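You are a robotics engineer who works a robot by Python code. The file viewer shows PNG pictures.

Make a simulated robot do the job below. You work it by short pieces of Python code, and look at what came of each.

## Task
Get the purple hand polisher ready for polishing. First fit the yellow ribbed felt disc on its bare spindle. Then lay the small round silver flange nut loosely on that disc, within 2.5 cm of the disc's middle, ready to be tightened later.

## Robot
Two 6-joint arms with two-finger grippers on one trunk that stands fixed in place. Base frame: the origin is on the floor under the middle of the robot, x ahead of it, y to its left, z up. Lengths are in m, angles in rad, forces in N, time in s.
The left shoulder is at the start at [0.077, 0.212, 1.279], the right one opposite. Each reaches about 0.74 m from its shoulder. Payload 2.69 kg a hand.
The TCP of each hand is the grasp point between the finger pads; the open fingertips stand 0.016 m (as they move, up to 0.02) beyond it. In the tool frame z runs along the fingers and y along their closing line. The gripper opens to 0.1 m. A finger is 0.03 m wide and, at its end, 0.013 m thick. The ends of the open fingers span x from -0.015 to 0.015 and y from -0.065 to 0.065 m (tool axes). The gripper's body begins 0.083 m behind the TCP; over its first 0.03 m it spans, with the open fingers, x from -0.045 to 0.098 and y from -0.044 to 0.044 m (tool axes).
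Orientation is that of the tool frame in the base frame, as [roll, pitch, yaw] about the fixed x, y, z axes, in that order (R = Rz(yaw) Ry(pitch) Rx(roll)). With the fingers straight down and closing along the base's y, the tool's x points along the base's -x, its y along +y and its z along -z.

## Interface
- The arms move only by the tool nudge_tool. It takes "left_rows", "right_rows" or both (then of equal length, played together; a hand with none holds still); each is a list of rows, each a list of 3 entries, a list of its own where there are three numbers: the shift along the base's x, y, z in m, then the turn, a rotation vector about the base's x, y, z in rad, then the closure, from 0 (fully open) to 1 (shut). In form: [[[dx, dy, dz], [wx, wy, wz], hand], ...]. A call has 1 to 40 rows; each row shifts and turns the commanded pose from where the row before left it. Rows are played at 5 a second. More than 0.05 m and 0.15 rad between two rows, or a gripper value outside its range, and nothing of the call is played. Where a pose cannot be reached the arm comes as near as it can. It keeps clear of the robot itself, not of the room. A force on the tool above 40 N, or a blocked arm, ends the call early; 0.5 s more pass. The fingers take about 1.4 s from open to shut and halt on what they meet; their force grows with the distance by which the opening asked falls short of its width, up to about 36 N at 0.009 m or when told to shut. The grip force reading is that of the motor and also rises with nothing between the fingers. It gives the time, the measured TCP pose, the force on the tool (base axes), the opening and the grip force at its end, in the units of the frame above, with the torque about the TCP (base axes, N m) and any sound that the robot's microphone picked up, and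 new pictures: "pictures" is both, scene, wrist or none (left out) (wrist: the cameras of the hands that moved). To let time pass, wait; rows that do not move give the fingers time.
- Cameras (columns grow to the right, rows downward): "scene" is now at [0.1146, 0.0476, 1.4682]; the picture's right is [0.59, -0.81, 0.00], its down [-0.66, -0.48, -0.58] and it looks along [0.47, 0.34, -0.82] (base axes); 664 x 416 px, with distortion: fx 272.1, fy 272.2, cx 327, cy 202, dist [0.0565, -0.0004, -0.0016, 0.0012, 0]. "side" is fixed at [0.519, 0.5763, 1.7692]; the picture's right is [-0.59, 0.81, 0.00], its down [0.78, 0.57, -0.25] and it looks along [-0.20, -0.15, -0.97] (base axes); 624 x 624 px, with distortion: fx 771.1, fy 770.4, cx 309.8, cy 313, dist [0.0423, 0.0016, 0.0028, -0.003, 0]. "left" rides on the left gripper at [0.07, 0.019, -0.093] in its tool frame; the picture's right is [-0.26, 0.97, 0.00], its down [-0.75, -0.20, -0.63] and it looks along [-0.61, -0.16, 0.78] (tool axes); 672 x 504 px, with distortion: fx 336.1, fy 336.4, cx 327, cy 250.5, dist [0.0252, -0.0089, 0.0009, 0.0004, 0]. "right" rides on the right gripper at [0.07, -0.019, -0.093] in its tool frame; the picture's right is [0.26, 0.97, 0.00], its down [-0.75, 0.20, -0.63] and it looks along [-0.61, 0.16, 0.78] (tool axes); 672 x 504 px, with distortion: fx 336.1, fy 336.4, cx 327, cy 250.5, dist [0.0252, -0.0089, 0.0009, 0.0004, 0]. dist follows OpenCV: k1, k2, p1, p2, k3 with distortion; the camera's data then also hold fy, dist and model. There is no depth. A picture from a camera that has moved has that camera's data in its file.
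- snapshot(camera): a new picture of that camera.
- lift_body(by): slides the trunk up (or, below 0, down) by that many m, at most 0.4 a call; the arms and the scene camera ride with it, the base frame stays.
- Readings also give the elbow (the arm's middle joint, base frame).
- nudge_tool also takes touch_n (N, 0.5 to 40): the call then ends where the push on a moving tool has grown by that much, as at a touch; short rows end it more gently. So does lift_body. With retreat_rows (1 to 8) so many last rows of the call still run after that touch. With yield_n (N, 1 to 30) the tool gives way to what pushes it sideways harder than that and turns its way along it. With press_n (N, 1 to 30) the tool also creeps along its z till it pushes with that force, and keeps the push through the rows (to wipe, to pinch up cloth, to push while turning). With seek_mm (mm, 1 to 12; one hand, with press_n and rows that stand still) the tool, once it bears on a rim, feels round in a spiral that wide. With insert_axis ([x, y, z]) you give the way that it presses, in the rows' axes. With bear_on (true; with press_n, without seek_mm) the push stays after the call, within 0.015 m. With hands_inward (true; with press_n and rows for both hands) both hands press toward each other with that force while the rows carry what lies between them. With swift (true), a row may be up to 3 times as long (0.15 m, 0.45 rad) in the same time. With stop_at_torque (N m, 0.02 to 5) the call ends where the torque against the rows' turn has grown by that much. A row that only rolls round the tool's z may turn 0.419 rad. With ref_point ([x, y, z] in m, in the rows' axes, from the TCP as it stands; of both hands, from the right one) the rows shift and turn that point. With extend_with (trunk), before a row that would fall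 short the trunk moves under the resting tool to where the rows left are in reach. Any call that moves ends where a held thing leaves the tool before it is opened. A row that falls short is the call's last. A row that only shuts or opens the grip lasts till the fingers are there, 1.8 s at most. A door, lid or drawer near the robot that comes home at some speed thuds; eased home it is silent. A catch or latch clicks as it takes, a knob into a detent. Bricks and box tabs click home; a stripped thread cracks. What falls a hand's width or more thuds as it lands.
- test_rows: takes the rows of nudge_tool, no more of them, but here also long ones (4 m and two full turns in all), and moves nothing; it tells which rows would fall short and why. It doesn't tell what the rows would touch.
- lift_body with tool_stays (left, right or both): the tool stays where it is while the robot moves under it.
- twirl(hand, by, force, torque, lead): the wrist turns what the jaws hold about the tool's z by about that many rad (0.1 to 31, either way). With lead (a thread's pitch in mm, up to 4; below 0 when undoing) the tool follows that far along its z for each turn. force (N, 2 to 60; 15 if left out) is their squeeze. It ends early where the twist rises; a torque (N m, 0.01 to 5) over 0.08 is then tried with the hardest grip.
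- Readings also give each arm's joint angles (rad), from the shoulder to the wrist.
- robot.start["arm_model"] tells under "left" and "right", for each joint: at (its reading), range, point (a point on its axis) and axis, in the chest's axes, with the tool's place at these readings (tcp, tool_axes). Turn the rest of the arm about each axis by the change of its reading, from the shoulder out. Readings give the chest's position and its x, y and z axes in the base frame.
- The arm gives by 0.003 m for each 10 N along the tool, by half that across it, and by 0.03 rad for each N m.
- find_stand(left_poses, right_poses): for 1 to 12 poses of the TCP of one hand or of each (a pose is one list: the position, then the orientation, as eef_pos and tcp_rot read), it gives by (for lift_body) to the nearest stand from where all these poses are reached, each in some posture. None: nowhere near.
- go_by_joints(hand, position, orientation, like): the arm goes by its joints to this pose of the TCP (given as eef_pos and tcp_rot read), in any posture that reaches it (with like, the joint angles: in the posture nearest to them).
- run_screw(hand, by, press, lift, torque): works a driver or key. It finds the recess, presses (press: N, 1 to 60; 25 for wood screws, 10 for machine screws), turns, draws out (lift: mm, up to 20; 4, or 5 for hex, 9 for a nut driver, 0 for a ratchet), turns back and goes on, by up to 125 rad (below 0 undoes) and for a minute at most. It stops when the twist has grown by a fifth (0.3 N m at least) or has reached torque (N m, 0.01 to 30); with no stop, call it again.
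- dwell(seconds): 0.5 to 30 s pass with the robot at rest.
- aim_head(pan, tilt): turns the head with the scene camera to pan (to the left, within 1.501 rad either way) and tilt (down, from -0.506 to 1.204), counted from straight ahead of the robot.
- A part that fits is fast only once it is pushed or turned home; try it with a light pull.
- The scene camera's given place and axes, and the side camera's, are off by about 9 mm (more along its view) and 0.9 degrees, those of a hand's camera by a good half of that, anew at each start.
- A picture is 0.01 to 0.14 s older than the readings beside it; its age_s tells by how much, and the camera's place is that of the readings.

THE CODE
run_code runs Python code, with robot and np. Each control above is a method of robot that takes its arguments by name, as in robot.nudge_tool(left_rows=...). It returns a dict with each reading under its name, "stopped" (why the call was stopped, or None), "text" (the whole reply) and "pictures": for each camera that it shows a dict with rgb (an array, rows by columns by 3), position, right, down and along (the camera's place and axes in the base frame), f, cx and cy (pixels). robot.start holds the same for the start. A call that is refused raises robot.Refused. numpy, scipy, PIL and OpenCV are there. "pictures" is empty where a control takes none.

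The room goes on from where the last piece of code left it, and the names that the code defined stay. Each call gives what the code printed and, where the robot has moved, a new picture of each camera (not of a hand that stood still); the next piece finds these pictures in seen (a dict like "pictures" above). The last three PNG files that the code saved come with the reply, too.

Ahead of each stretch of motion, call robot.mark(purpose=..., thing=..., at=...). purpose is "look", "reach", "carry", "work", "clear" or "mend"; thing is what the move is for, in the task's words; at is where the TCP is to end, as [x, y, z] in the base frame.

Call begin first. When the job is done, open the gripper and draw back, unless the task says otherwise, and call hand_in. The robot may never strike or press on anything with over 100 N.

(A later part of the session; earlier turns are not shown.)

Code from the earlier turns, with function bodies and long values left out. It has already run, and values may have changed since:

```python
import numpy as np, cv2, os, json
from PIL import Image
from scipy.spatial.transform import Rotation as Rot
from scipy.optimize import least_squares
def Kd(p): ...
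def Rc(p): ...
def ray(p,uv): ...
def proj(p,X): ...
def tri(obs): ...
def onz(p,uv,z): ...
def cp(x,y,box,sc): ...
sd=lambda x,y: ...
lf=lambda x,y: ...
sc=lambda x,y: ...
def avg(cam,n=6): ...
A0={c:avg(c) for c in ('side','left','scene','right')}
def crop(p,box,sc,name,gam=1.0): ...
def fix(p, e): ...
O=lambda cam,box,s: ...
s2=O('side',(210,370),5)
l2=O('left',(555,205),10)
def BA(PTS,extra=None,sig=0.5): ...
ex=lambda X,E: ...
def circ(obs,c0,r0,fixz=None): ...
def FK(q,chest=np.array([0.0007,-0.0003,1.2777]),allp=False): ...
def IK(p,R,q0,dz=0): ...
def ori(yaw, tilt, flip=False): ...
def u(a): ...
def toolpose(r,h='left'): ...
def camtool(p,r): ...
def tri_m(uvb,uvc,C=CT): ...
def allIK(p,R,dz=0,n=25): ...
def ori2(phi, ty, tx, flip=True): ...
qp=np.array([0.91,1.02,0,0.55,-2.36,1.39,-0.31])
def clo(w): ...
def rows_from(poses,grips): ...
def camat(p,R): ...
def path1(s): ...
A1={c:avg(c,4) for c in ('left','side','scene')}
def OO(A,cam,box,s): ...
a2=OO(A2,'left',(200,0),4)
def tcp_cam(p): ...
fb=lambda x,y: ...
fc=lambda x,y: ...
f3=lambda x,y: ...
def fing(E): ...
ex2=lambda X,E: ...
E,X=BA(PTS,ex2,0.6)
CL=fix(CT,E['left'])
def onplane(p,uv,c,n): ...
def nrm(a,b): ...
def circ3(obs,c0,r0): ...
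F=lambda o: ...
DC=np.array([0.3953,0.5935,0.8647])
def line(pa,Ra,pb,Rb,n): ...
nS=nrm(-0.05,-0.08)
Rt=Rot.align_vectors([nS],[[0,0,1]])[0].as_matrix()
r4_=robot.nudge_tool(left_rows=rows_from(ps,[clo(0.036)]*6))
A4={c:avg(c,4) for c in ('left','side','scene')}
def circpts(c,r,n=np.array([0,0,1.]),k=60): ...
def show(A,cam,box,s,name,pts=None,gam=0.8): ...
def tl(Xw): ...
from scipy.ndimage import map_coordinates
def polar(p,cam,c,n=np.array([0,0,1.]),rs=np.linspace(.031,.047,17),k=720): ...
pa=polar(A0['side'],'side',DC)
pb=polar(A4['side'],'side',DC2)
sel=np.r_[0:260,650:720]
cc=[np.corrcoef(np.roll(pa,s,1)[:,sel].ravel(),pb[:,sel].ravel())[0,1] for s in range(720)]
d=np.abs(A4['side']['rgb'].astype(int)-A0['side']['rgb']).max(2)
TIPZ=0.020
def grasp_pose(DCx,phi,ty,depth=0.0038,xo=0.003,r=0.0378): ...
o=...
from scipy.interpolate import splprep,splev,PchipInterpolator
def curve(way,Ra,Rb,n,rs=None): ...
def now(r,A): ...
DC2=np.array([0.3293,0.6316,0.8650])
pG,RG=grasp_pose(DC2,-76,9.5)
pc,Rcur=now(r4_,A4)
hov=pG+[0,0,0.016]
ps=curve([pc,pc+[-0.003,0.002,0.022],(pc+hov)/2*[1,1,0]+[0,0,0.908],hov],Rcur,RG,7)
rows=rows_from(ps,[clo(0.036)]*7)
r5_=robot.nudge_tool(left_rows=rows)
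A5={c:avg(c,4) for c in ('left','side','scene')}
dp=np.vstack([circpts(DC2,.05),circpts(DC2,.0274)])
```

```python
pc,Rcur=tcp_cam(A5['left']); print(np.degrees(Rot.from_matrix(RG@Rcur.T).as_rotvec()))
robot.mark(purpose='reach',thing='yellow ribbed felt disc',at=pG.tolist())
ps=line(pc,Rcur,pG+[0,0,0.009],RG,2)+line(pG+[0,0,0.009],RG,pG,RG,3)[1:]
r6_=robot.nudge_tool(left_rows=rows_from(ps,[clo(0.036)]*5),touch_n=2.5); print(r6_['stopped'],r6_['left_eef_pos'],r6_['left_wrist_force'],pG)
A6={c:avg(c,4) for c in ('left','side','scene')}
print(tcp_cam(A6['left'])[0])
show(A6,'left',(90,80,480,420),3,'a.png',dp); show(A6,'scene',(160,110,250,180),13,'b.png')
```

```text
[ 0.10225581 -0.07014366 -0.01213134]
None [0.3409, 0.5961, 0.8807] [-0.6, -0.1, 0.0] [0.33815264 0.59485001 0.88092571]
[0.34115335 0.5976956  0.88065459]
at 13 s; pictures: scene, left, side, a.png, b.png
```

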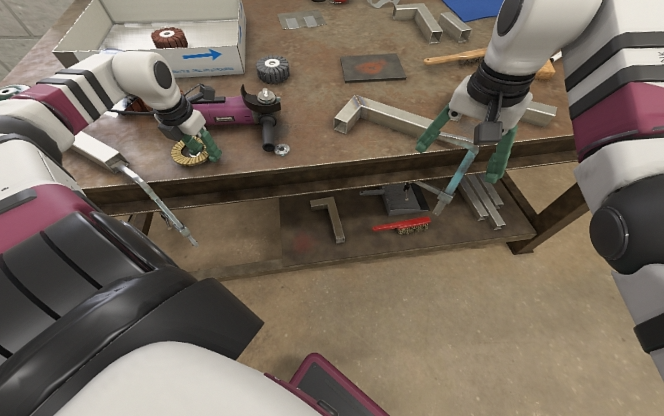

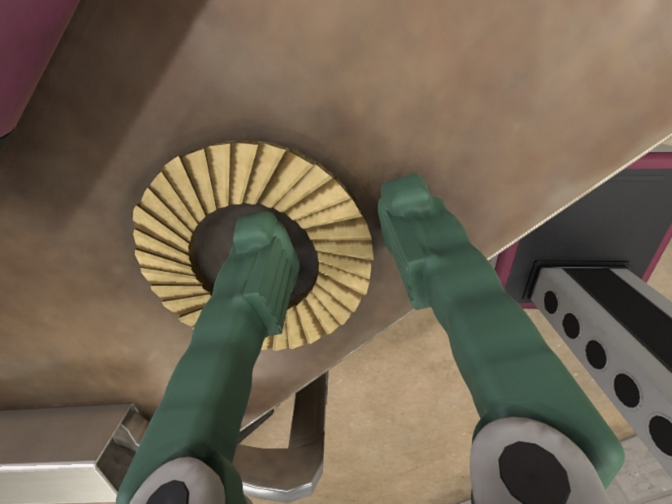

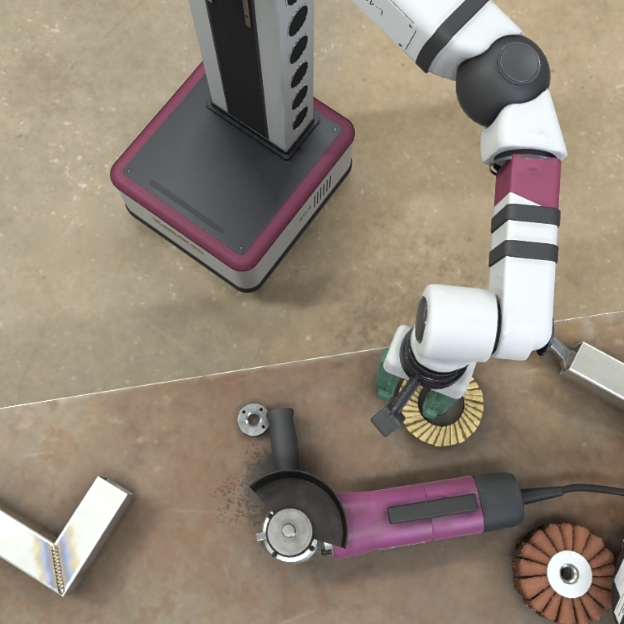

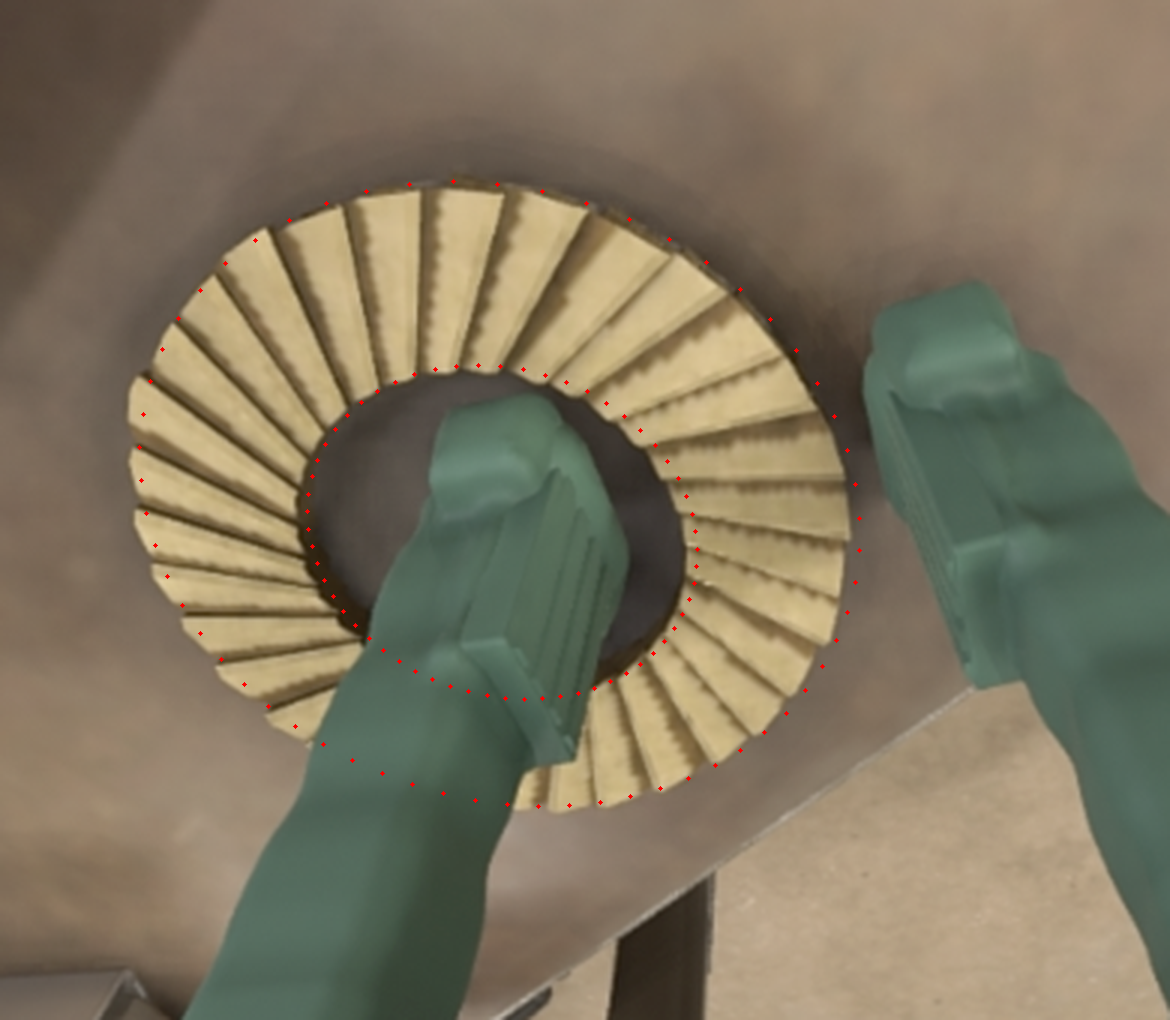

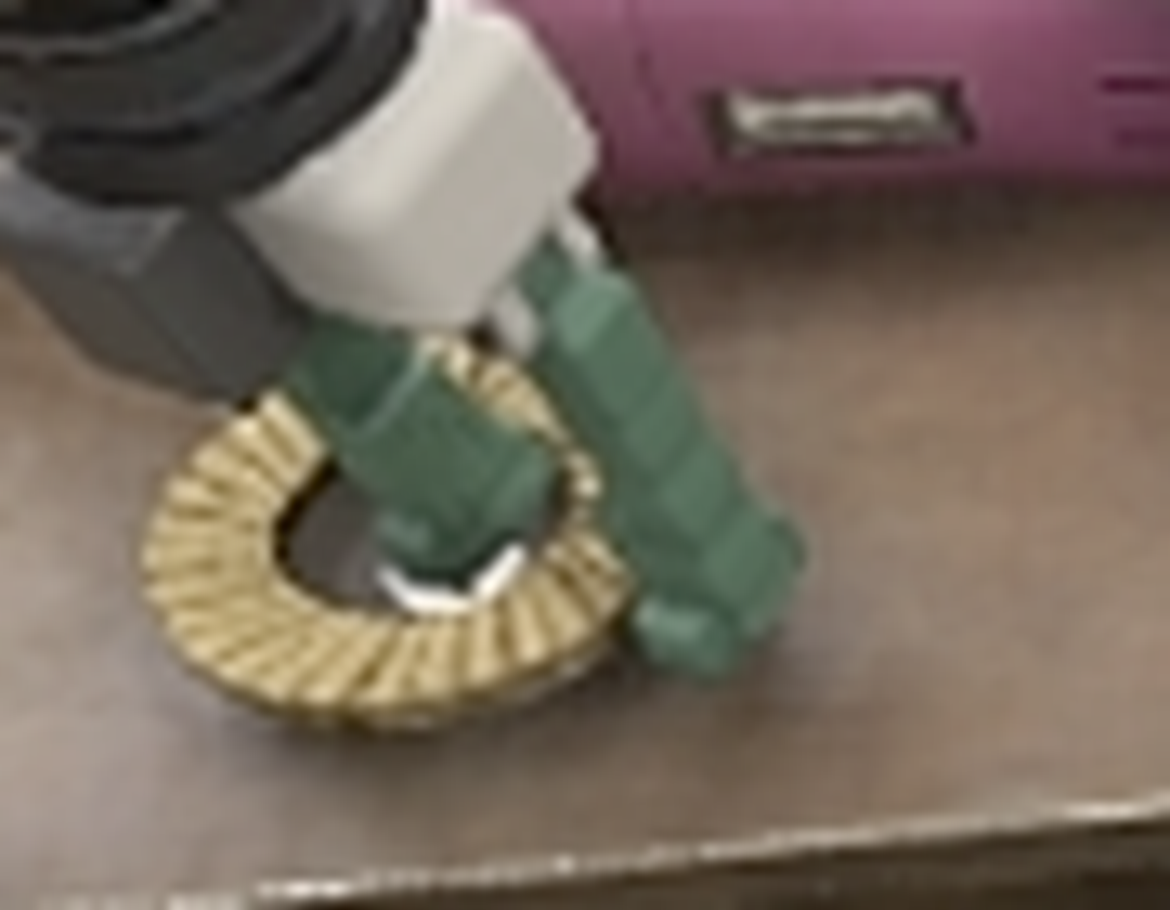

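```python
Z=[0,0,0]
rows=[[[-0.0025,-0.0012,0],Z,clo(0.036)],[Z,Z,clo(0.031)],[Z,Z,clo(0.027)],[Z,Z,clo(0.023)],[Z,Z,clo(0.018)],[Z,Z,clo(0.018)]]
r7_=robot.nudge_tool(left_rows=rows); print(r7_['stopped'],r7_['left_eef_pos'],r7_['left_wrist_force'],r7_['left_width'],r7_['left_finger_force'])
A7={c:avg(c,4) for c in ('left','side','scene')}
print(tcp_cam(A7['left'])[0])
show(A7,'left',(90,80,480,420),3,'a.png',dp); show(A7,'scene',(160,110,250,180),13,'b.png')
```

```text
None [0.3382, 0.5956, 0.8802] [-0.8, -0.8, 0.7] 0.0249 22.8
[0.33786518 0.59479279 0.8795528 ]
at 16 s; pictures: scene, left, side, a.png, b.png
```

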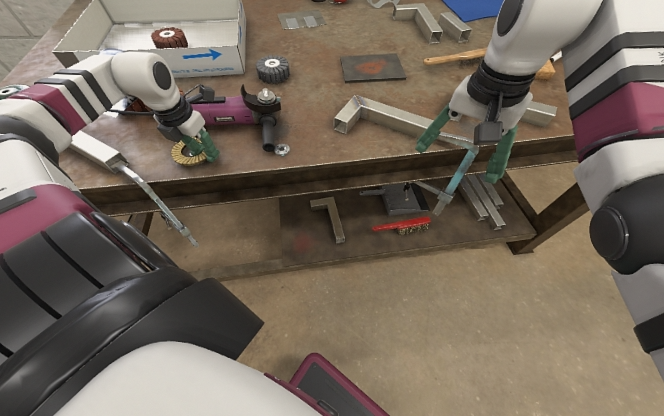

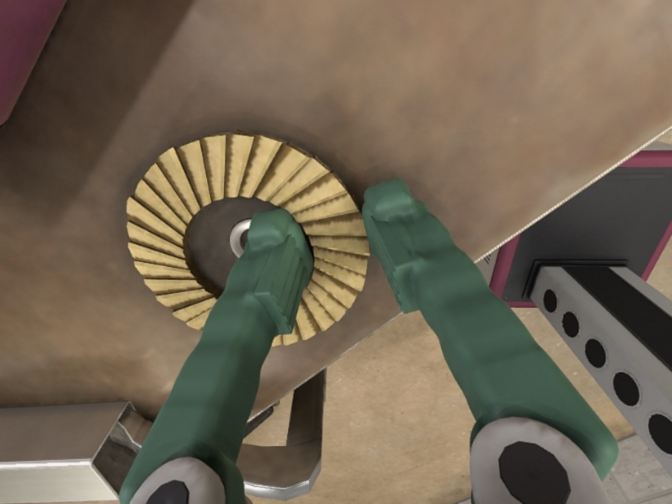

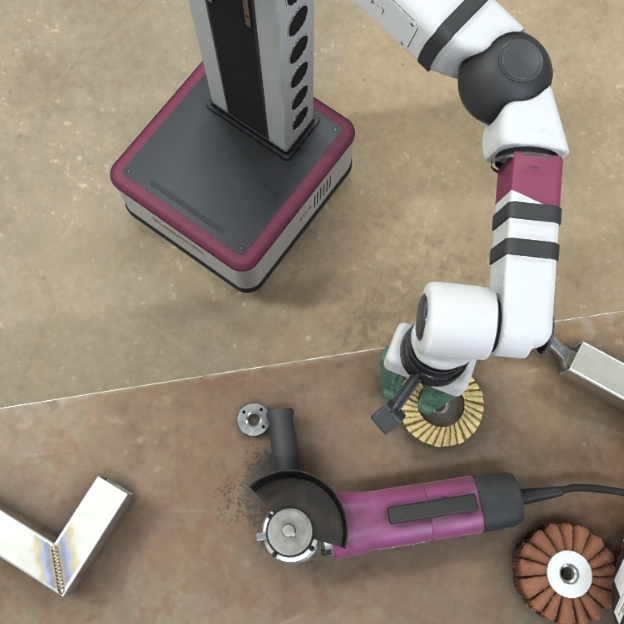

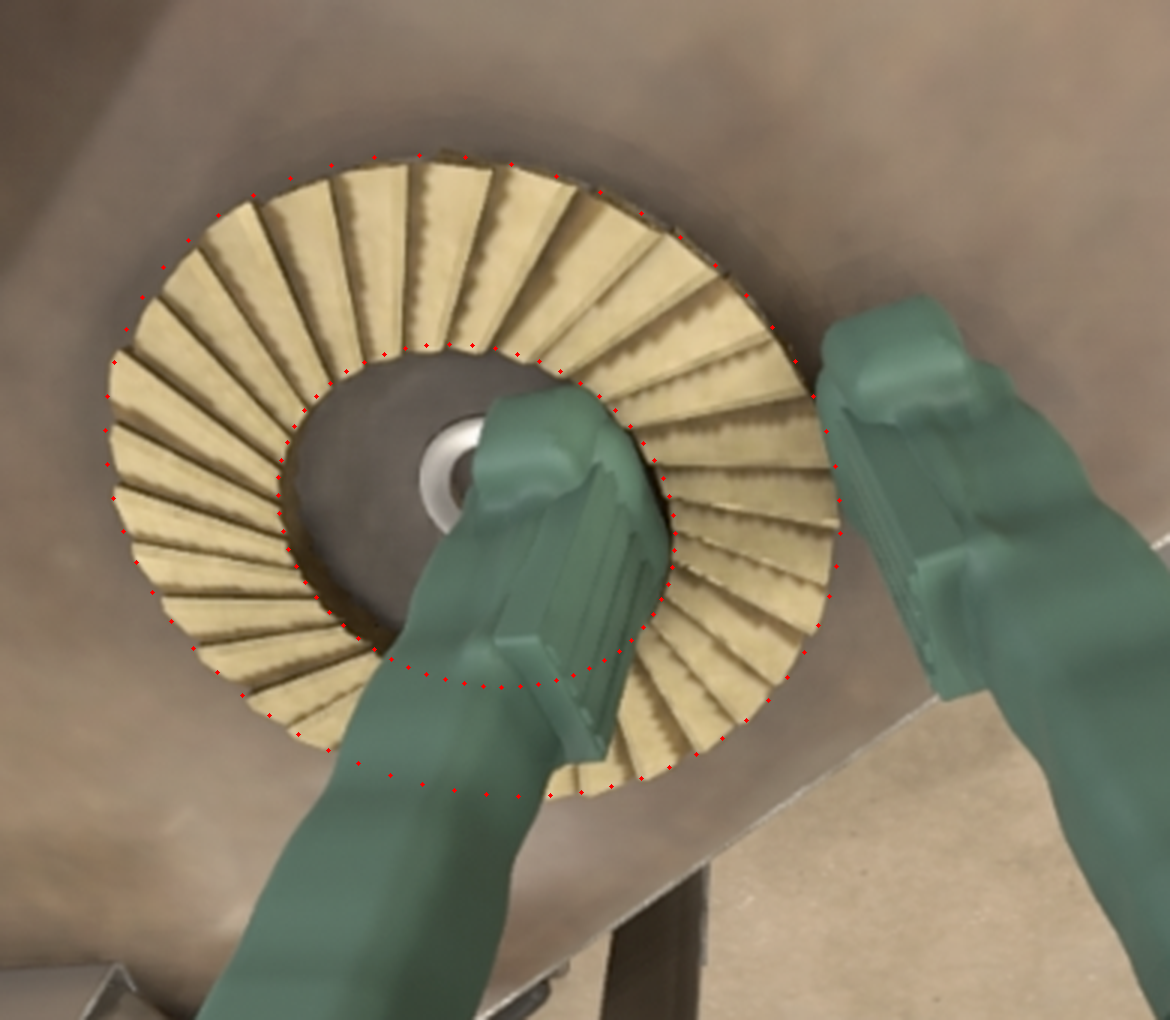

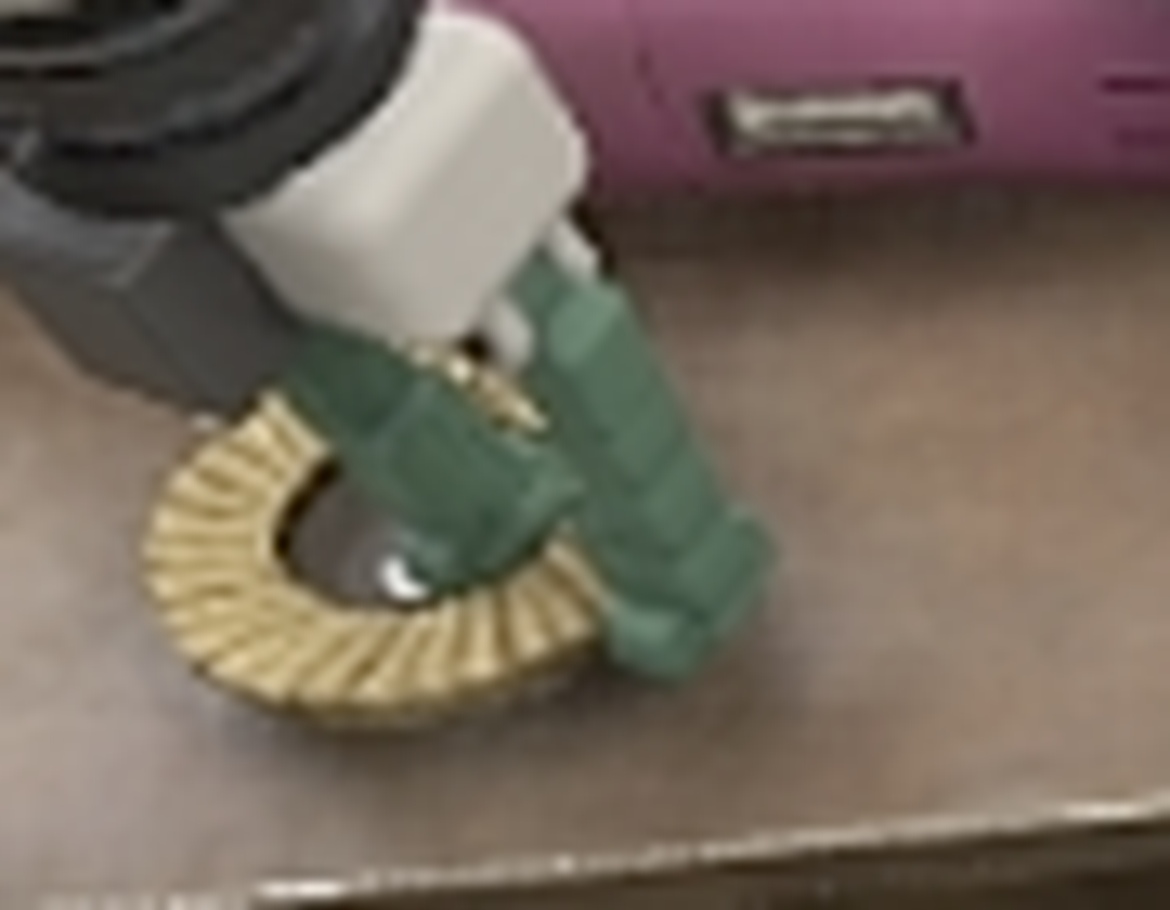

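```python
GD=clo(0.018)
robot.mark(purpose='carry',thing='yellow ribbed felt disc',at=[0.552,0.533,0.955])
r8_=robot.nudge_tool(left_rows=[[[0,0,0.004],Z,GD],[[0,0,0.007],Z,GD],[[0,0,0.009],Z,GD]]); print(r8_['stopped'],r8_['left_eef_pos'],r8_['left_wrist_force'],r8_['left_width'],r8_['left_finger_force'])
A8={c:avg(c,4) for c in ('left','side','scene')}
print(tcp_cam(A8['left'])[0])
show(A8,'left',(90,80,480,420),3,'a.png',dp+[0,0,0.02]); show(A8,'scene',(160,110,250,180),13,'b.png',dp+[0,0,0.02])
d=np.abs(A8['left']['rgb'].astype(int)-A7['left']['rgb']).max(2); Image.fromarray(np.clip(d*4,0,255).astype(np.uint8)).save('c.png')
```

```text
None [0.3366, 0.5947, 0.9004] [-1.0, -0.1, -1.0] 0.0249 22.8
[0.33790576 0.59385083 0.90082309]
at 17 s; pictures: scene, left, side, a.png, b.png, c.png
```

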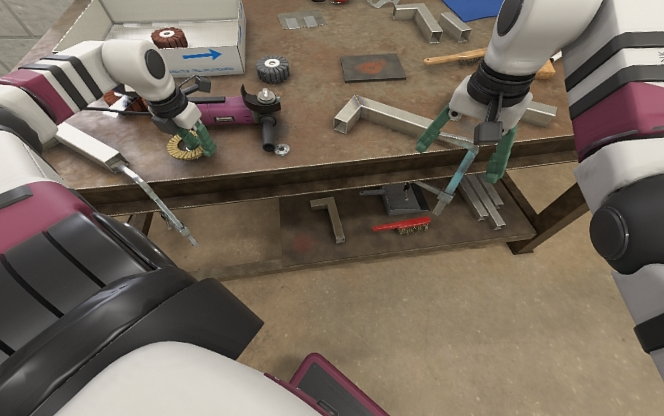

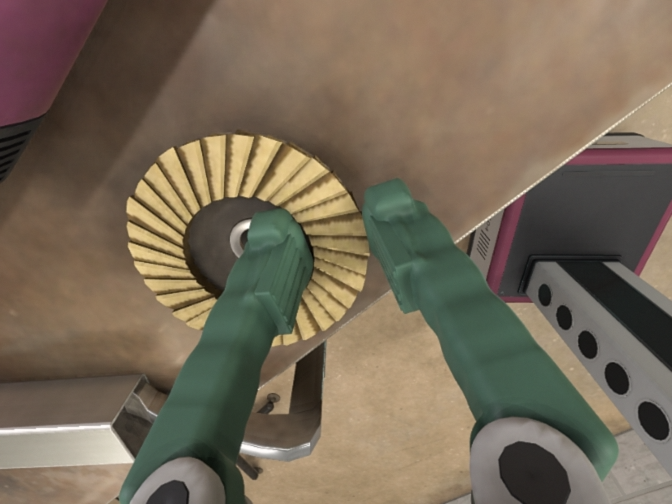

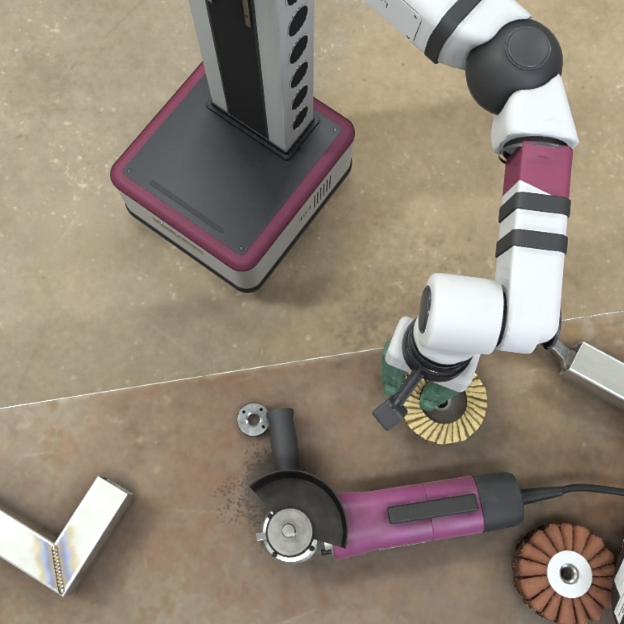

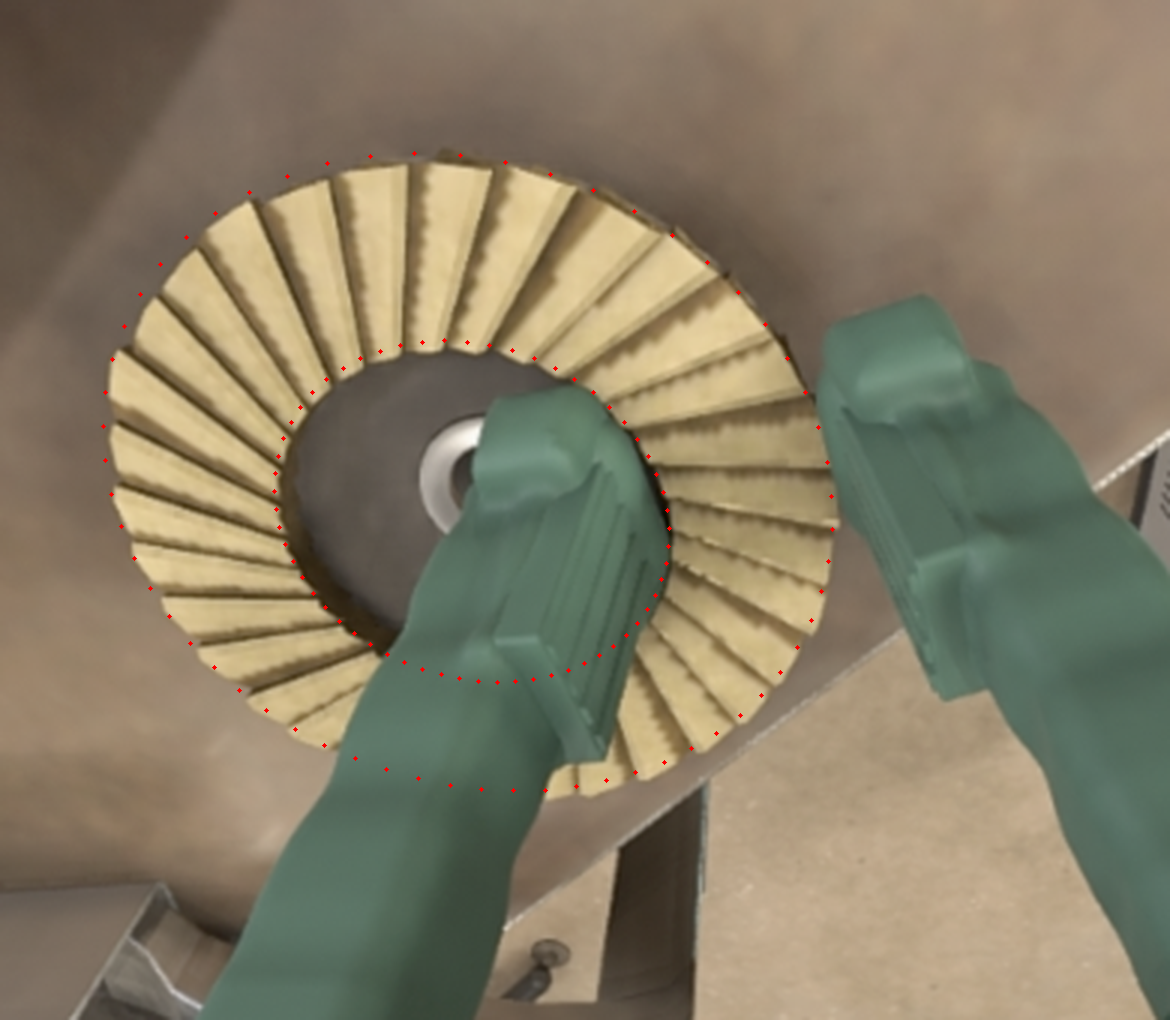

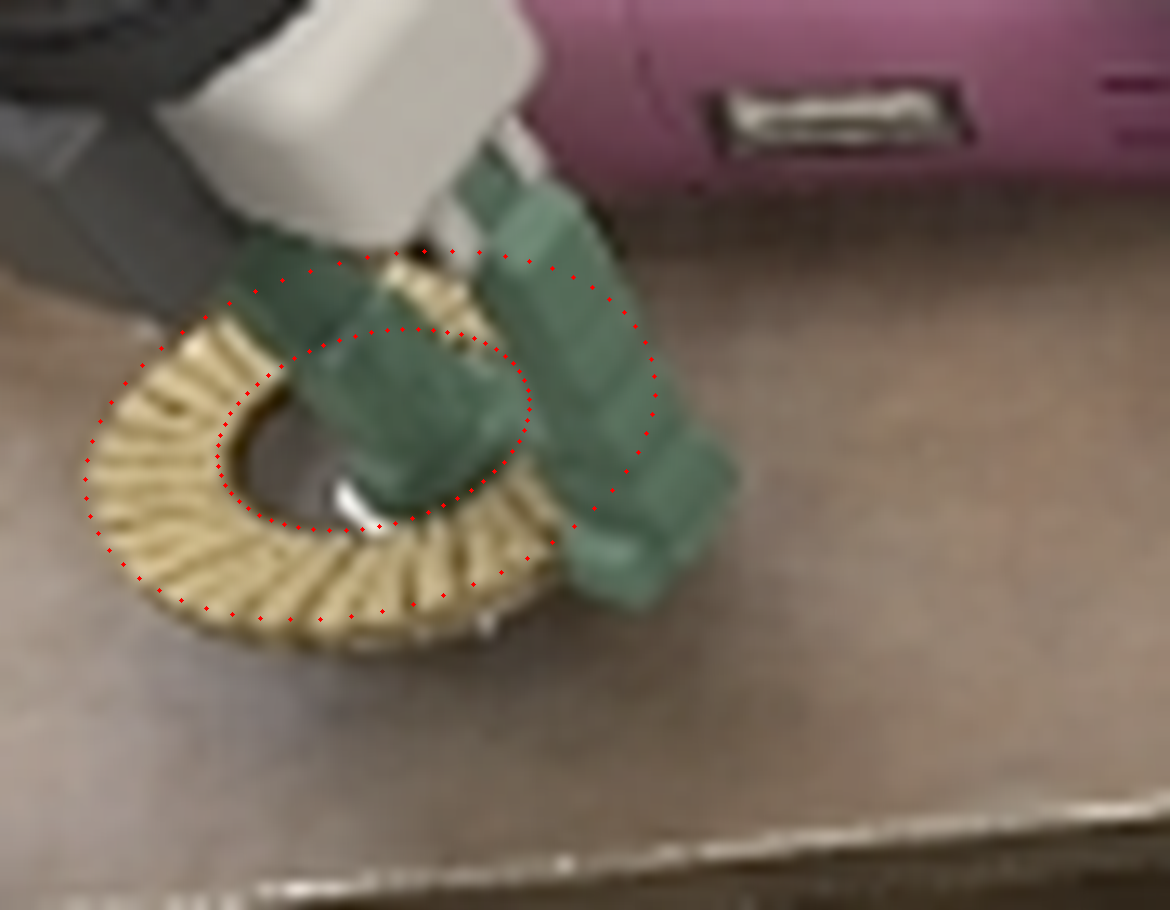

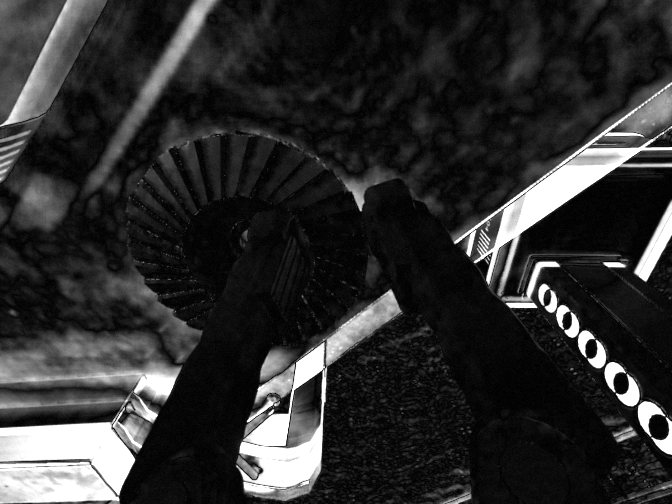

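```python
t8=lambda x,y:cp(x,y,(90,80),3)
oo=[t8(*q) for q in [(408,165),(492,168),(575,187),(665,235),(713,270),(768,335),(805,393),(833,465),(840,527),(828,587),(812,632),(775,685),(705,752),(640,778),(590,797),(335,748),(288,730),(247,697),(197,648),(162,598),(133,547),(114,487),(111,425),(115,352),(155,298),(197,249),(250,202),(328,180)]]
ii=[t8(*q) for q in [(430,352),(480,352),(525,365),(560,378),(610,408),(640,440),(668,497),(672,540),(665,595),(380,655),(345,625),(315,597),(295,555),(283,515),(282,465),(295,425),(325,388),(380,360)]]
hh=[t8(*q) for q in [(482,417),(455,422),(432,442),(419,478),(425,510),(447,533)]]
h2=[t8(*q) for q in [(472,450),(456,462),(450,480),(455,502)]]
def fitdisc(C,oo,ii,hh,h2,c0,n0,ro=0.0497,ri=0.0274):
    a=np.cross(n0,[1,0,0]);a/=np.linalg.norm(a);b=np.cross(n0,a)
    def nn(x): n=n0+a*x[3]+b*x[4]; return n/np.linalg.norm(n)
    def res(x):
        n=nn(x);c=x[:3];r=[]
        for L,rad,d,w in((oo,ro,0,1),(ii,ri,0,1),(hh,.012,.0142,2.5),(h2,.0074,.0147,2)):
            r+=[w*(np.linalg.norm(onplane(C,uv,c-d*n,n)-(c-d*n))-rad) for uv in L]
        return r
    s=least_squares(res,np.r_[c0,0,0],x_scale=[.001]*3+[.02]*2); return s.x[:3],nn(s.x),np.std(s.fun),s.fun
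p7,R7=now(r7_,A7); c0=R7.T@(DC2-p7); n0=R7.T@[0,0,1.]
cT,nT,sd_,fun=fitdisc(CL,oo,ii,hh,h2,c0,n0); print(c0,n0); print(cT,nT,sd_,np.round(fun[-10:],4), R7@nT)
SPT=np.array([0.5462,0.5722,0.9415])
RP=Rt@RG
def tcp_for(hubbot,R): return hubbot-R@(cT-0.0157*nT)
pc,Rcur=now(r8_,A8)
for back in (0.05,0.06,0.07):
    pw=tcp_for(SPT+[0,0,0.022]-back*u(-5),RP); C=camat(pw,RP); C=fix(C,E['left'])
    print(back,pw,np.round(proj(C,[SPT,X['flange'],X['guard'],X['guard2']])).tolist())
```

```text
[-0.00210071 -0.03744862  0.01469612] [ 1.63404595e-01  9.22747987e-04 -9.86558709e-01]
[-0.00264404 -0.03835133  0.01469368] [ 1.68626224e-01 -2.82251694e-04 -9.85680028e-01] 0.0005290123284839859 [-0.0005  0.0004 -0.0001  0.0005  0.0016  0.0004 -0.0006  0.0001  0.0005
  0.0008] [0.00484654 0.00244957 0.99998526]
0.05 [0.50443705 0.53706768 0.99150758] [[269.0, 120.0], [277.0, 116.0], [156.0, 166.0], [401.0, 144.0]]
0.06 [0.49447511 0.53793924 0.99150758] [[269.0, 95.0], [277.0, 93.0], [152.0, 145.0], [405.0, 121.0]]
0.07 [0.48451316 0.53881079 0.99150758] [[269.0, 69.0], [277.0, 69.0], [148.0, 122.0], [409.0, 96.0]]
at 17 s; pictures: none, as the robot has not moved
```

```python
CMD=[np.array([0.3381,0.5949,0.9007]),RG.copy()]
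def go(ps,grips,**kw):
    if not hasattr(grips,'__len__'): grips=[grips]*(len(ps)-1)
    rows=rows_from(ps,grips); t=robot.test_rows(left_rows=rows)['text']
    if 'every row' not in t: print(t); return None
    r=robot.nudge_tool(left_rows=rows,**kw); CMD[0],CMD[1]=ps[-1][0].copy(),ps[-1][1].copy()
    print('stopped',r['stopped'],'eef',r['left_eef_pos'],'aim',np.round(CMD[0],4),'F',r['left_wrist_force'],'T',r['left_torque'],'w',r['left_width'],r['left_finger_force'])
    for ln in r['text'].split('\n'):
        if not ln.startswith(('left','right','t:','trunk','chest','head')): print(ln)
    return r
def look(n=4):
    A={c:avg(c,n) for c in ('left','side','scene')}; print('tcp by camera',np.round(tcp_cam(A['left'])[0],4)); return A
def ease(s): return 0.5*s+0.5*s*s*(3-2*s)
def curve(way,Ra,Rb,n,rs=None,es=ease):
    way=np.array(way); d=np.r_[0,np.cumsum(np.linalg.norm(np.diff(way,axis=0),axis=1))]; f=PchipInterpolator(d/d[-1],way)
    rv=Rot.from_matrix(Rb@Ra.T).as_rotvec(); ss=[es(s) for s in np.linspace(0,1,n+1)]
    return [(f(s),Rot.from_rotvec(rv*(s if rs is None else rs(s))).as_matrix()@Ra) for s in ss]
pw=tcp_for(SPT+[0,0,0.022]-0.068*u(-5),RP)
ps=curve([CMD[0],[0.348,0.585,0.95],[0.39,0.56,0.988],pw],CMD[1],RP,13)
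r9_=go(ps,GD); A9=look()
show(A9,'left',(110,0,450,230),4,'a.png',None,0.9); show(A9,'side',(230,430,400,590),7,'b.png',None,0.9); show(A9,'scene',(210,60,300,140),12,'c.png')
```

```text
stopped None eef [0.4852, 0.5381, 0.9896] aim [0.4865 0.5386 0.9915] F [-0.7, 0.4, -1.1] T [-0.06, 0.03, -0.01] w 0.0249 22.7
tcp by camera [0.484  0.5377 0.9903]
at 20 s; pictures: scene, left, side, a.png, b.png, c.png
```

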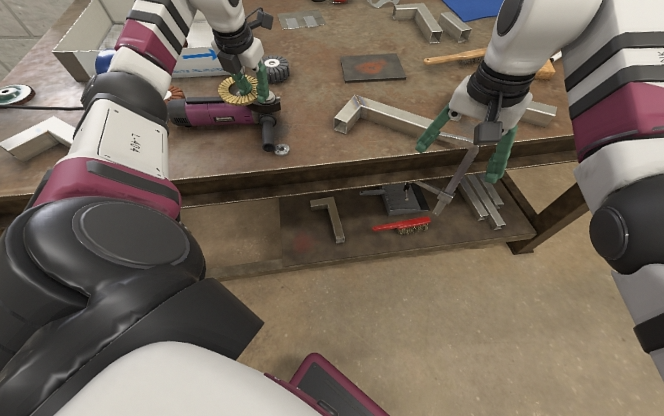

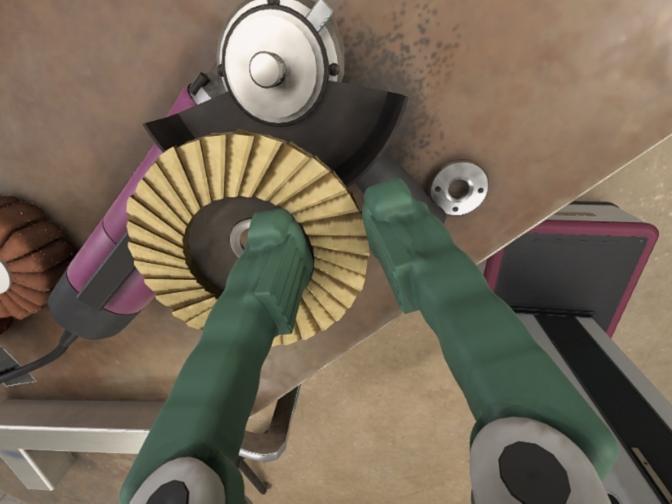

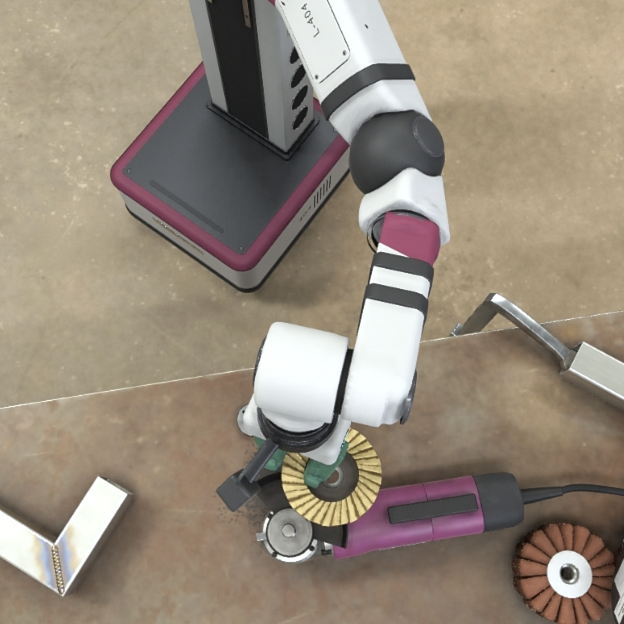

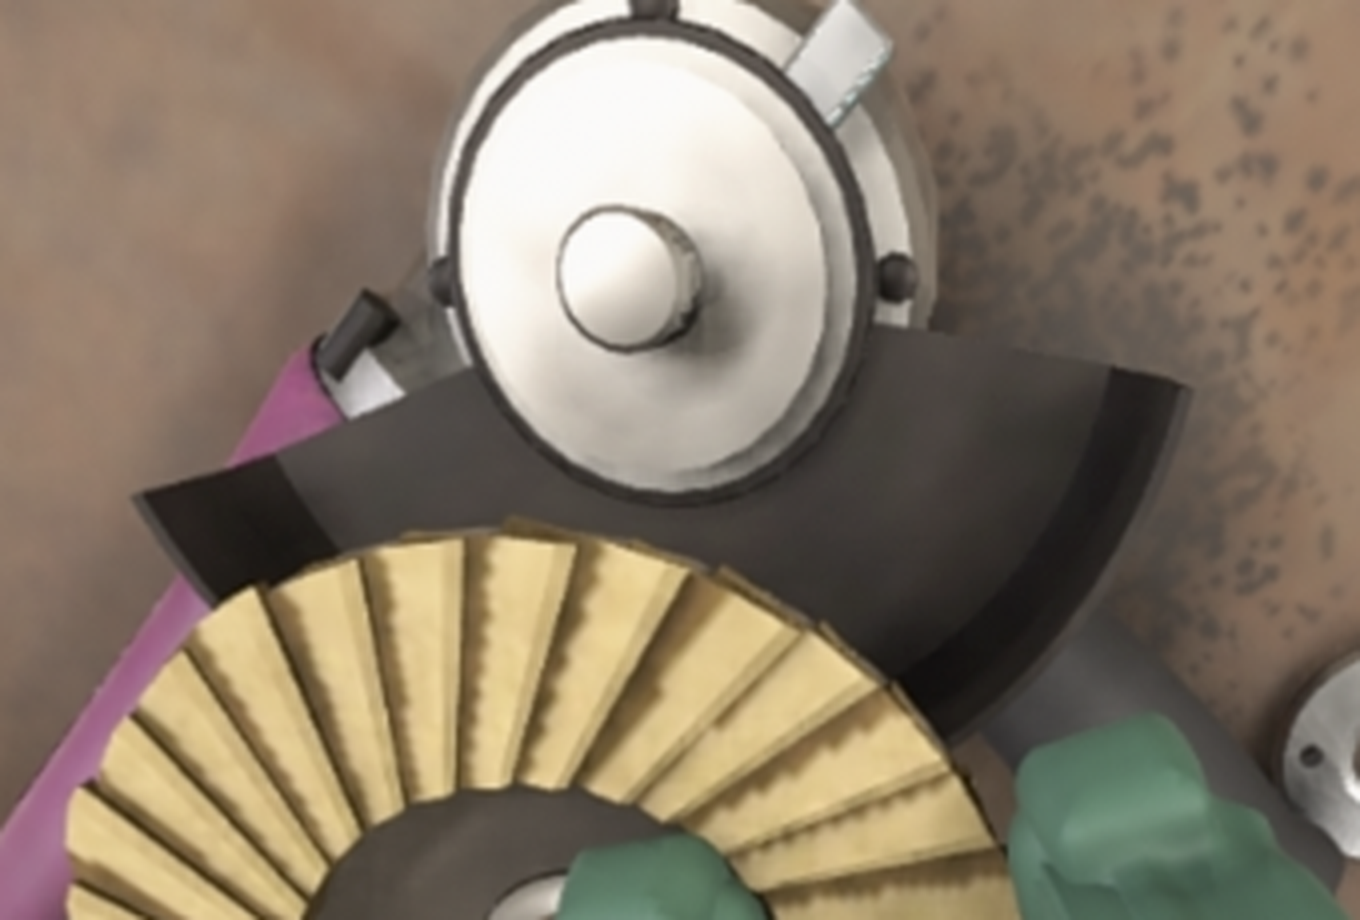

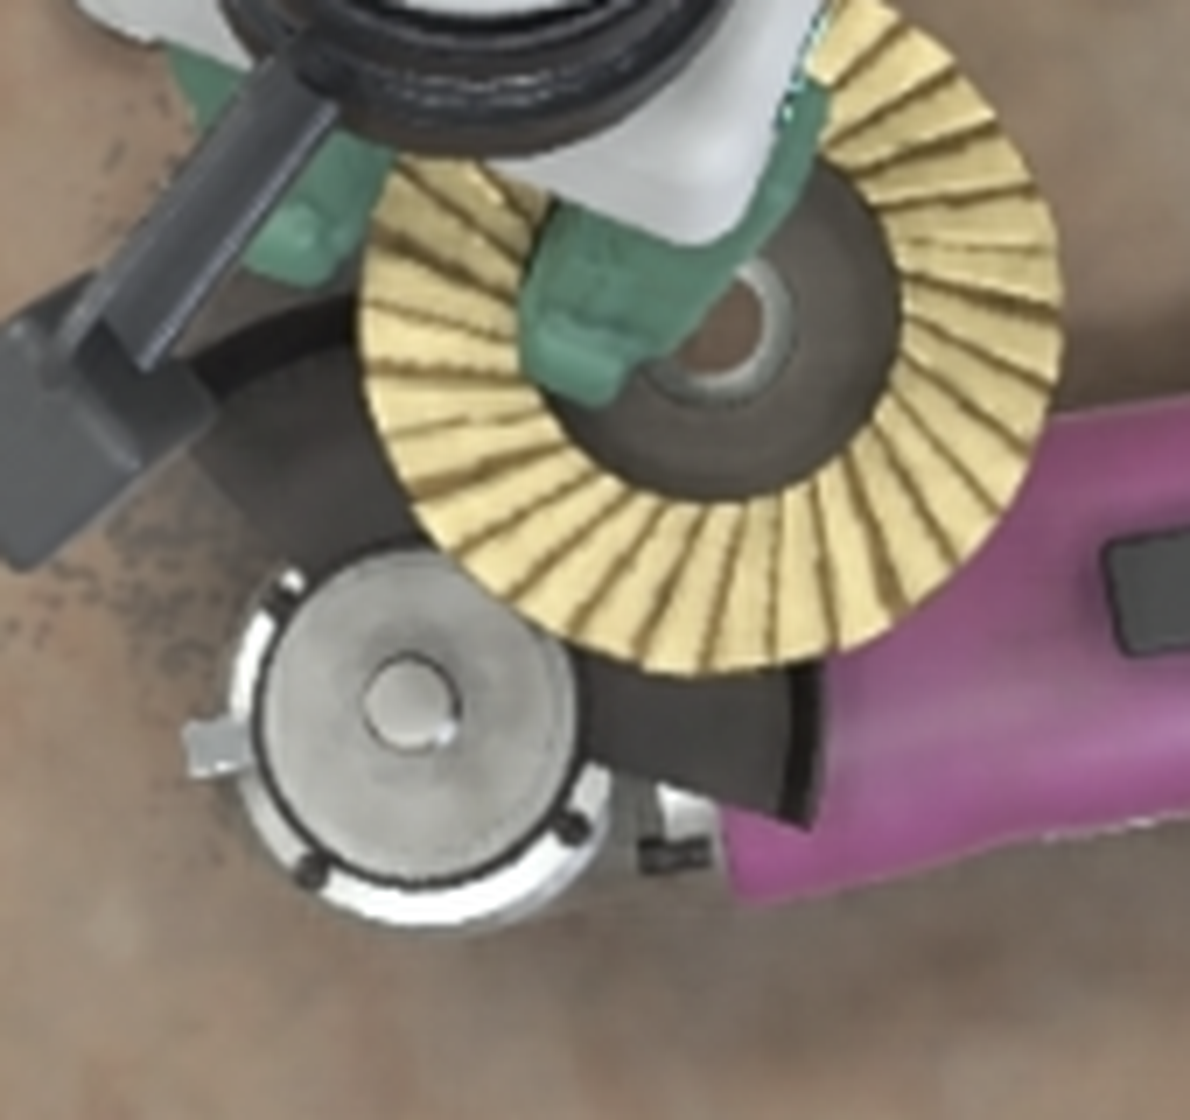

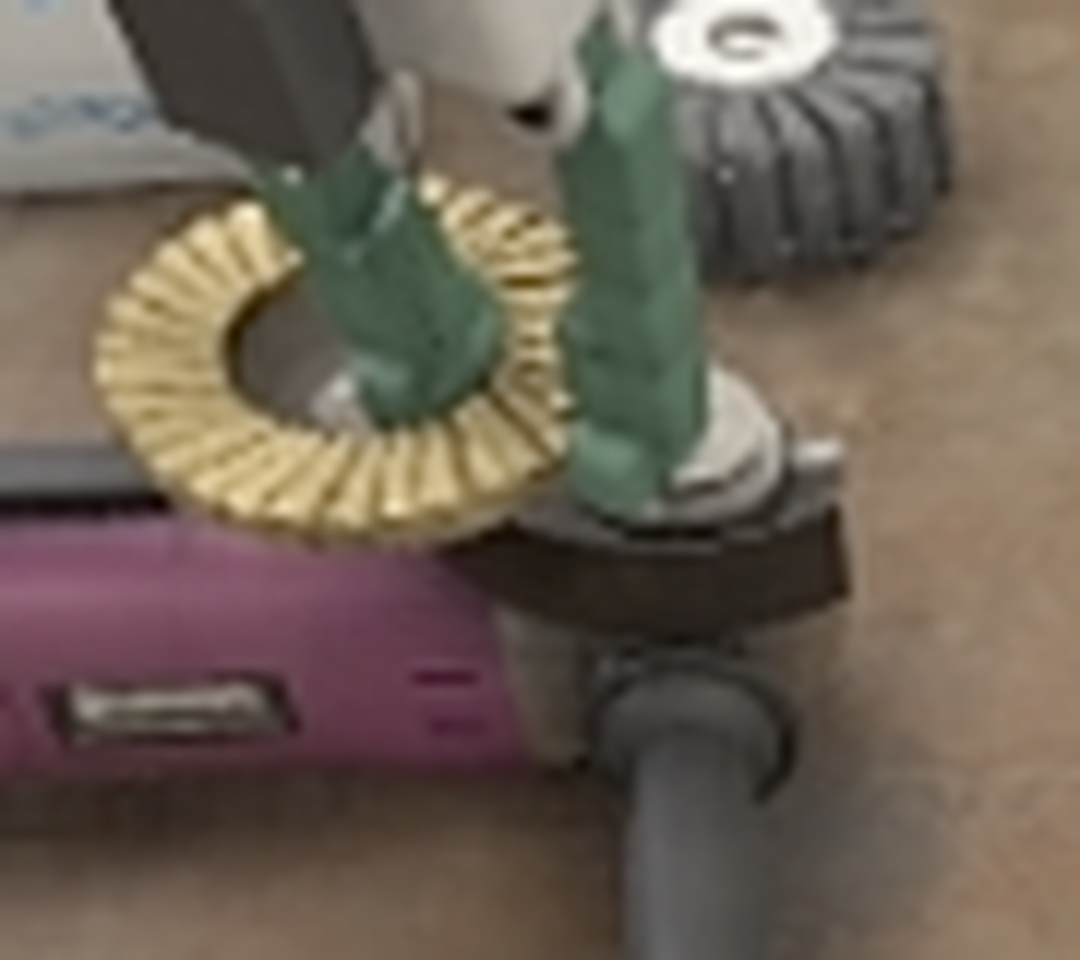

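```python
a9=OO(A9,'left',(110,0),4); s9=OO(A9,'side',(230,430),7); s0=OO(A0,'side',(245,480),11); a1z=OO(A1,'left',(245,260),12)
C_top=[a9(*q) for q in [(612,206),(575,228),(558,275),(575,322),(625,350),(662,330),(675,285),(655,230)]]+[s0(*q) for q in [(478,481),(424,503),(406,555),(428,608),(478,630),(550,555),(530,503)]]+[l2(*q) for q in [(450,790),(480,810),(530,805),(573,765),(560,742),(510,742),(465,765)]]+[a1z(*q) for q in [(222,678),(250,720),(300,735),(338,700),(315,655),(265,640)]]
C_fl=[a9(*q) for q in [(640,55),(720,80),(790,160),(826,270),(808,370),(745,448),(660,473),(570,445),(490,360),(461,240),(480,140),(550,75)]]+[s0(*q) for q in [(490,335),(640,395),(722,560),(655,728),(490,798),(325,730),(258,565),(325,400)]]+[l2(*q) for q in [(262,715),(290,780),(370,800),(440,797),(600,705),(635,640),(590,580),(500,566),(400,590),(310,645)]]+[a1z(*q) for q in [(160,530),(200,455),(290,428),(400,460),(490,540),(520,630),(490,705),(380,745),(230,680)]]
C_col=[a9(*q) for q in [(645,36),(740,65),(820,155),(858,280),(835,390),(770,465),(680,493),(580,465),(490,370)]]+[s0(*q) for q in [(495,310),(670,385),(745,570),(670,755),(495,830),(318,755),(248,570),(318,388)]]
C_g=[a9(*q) for q in [(132,497),(175,567),(1192,388),(1165,480),(1110,590),(1040,675),(955,742)]]+[a2(*q) for q in [(0,52),(130,152),(340,202),(500,165),(600,100),(680,5)]]+[s2(*q) for q in [(197,583),(300,518),(420,498),(560,548),(660,665),(688,790),(680,890)]]+[a1z(*q) for q in [(248,188),(400,222),(560,315),(720,470),(820,670),(830,860),(720,1020),(570,1112)]]+[l2(*q) for q in [(200,565),(350,472),(550,402),(750,382),(900,397),(1020,447),(1118,585)]]
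C_gb=[a9(*q) for q in [(277,455),(330,550),(1112,367),(1090,460),(1040,555),(975,625),(905,675)]]+[s2(*q) for q in [(225,612),(310,558),(420,540),(540,582),(630,680),(665,790),(660,880)]]
PT3=[[a9(895,278),s0(275,388)],[a9(440,281),s0(733,752)],[a9(652,2),s0(325,820)]]
views={}
def key(o): return id(o[1])
allc=[C_top,C_fl,C_col,C_g,C_gb]
hv=sorted({key(o) for L in allc for o in L if o[0]=='left'})
def res(x):
    c=x[:3];n=nrm(x[3],x[4]); hs=[0]+list(x[5:9]); rs=x[9:14]; off={k:x[14+3*i:17+3*i] for i,k in enumerate(hv)}; r=list(x[14:]/0.0008); cache={}
    for L,h,rad in zip(allc,hs,rs):
        for o in L:
            k=key(o)
            if k not in cache:
                p=fix(o[1],E[o[0]]); 
                if k in off: p['position']=p['position']+off[k]
                cache[k]=p
            p=cache[k]; cc=c-h*n; d=np.linalg.norm(cc-p['position'])/p['f']
            r.append((np.linalg.norm(onplane(p,o[2],cc,n)-cc)-rad)/(0.5*d))
    return r
s=least_squares(res,np.r_[SPT,-.05,-.08,.017,.022,0,.02,.0067,.021,.023,.061,.059,np.zeros(3*len(hv))],x_scale=[.001]*3+[.02]*2+[.001]*(9+3*len(hv)),loss='soft_l1')
sd=np.sqrt(np.diag(np.linalg.inv(s.jac.T@s.jac))); print(np.round(s.x[:14],4)); print(np.round(sd[:14],4),np.std(s.fun)); 
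off9=s.x[14+3*hv.index(id(A9['left'])):][:3]; print('off9',off9)
SPT=s.x[:3].copy(); nS=nrm(*s.x[3:5]); HFL=s.x[5]
# disc in side + hand cameras
so=[s9(*q) for q in [(905,22),(990,120),(1050,235),(1063,330),(1032,455),(995,520),(908,610),(835,652),(700,675),(640,665),(565,635),(455,560),(412,500),(365,375),(360,300),(390,175)]]
si=[s9(*q) for q in [(825,152),(885,215),(905,300),(885,400),(815,475),(720,502),(630,487),(560,430),(520,340)]]
sh=[s9(*q) for q in [(760,258),(790,290),(795,330),(775,380),(715,405),(665,388),(638,365)]]
sh2=[s9(*q) for q in [(742,282),(762,320),(748,360),(712,375),(678,360)]]
p9,R9=tcp_cam(A9['left']); p9=p9+off9
Cs=fix(A9['side'],E['side'])
cW,nW,sd_,fun=fitdisc(Cs,*[[o[2] for o in L] for L in(so,si,sh,sh2)],p9+R9@cT,R9@nT)
print('side fit',cW,nW,sd_,'hand',p9+R9@cT,R9@nT)
hubh=p9+R9@(cT-.0145*nT); print('hub by hand cam',hubh,proj(Cs,hubh),'side',proj(Cs,cW-.0145*nW))
```

```text
[ 5.464e-01  5.723e-01  9.423e-01 -2.350e-02 -7.370e-02  1.610e-02
  2.420e-02  4.000e-04  2.580e-02  6.300e-03  2.080e-02  2.370e-02
  6.120e-02  5.580e-02]
[0.0002 0.0002 0.0009 0.0064 0.0056 0.0004 0.0011 0.0005 0.0018 0.0001
 0.0001 0.0001 0.0002 0.0003] 1.0120710113381204
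off9 [ 0.00096701 -0.00055246 -0.0011119 ]
side fit [0.47654683 0.57497363 0.97945368] [-0.05577676 -0.09415352  0.993994  ] 0.000491543167424124 hand [0.47615417 0.57548668 0.97691111] [-0.04790602 -0.08243849  0.99544408]
hub by hand cam [0.47684881 0.57668204 0.96247717] [[331.76306825 475.55233856]] side [[331.27796412 475.65485441]]
at 20 s; pictures: none, as the robot has not moved
```

```python
hub_now=(hubh+ (cW-.0145*nW))/2; hub_now[2]=hubh[2]; hub_now-=0.0012*nW   # underside of the hub
tgt=SPT+0.005*nS
d=tgt-hub_now; print(d, p9, CMD[0])
pa=CMD[0]; pb=CMD[0]+d+(p9-CMD[0])*0.3
ps=curve([pa,pa+(pb-pa)*[.6,.6,.2],pb],CMD[1],CMD[1],8)
r10=go(ps,GD); A10=look()
show(A10,'left',(190,170,330,300),8,'a.png',None,0.8); show(A10,'side',(230,470,350,590),10,'b.png',None,0.9)
```

```text
[ 0.06906522 -0.00468491 -0.01398305] [0.48493759 0.53718767 0.98914863] [0.48650555 0.53863648 0.99150758]
stopped None eef [0.5548, 0.5326, 0.9761] aim [0.5551 0.5335 0.9768] F [-0.1, 0.2, -0.6] T [-0.01, -0.02, 0.0] w 0.0249 23.1
tcp by camera [0.5534 0.5316 0.9751]
at 23 s; pictures: scene, left, side, a.png, b.png
```

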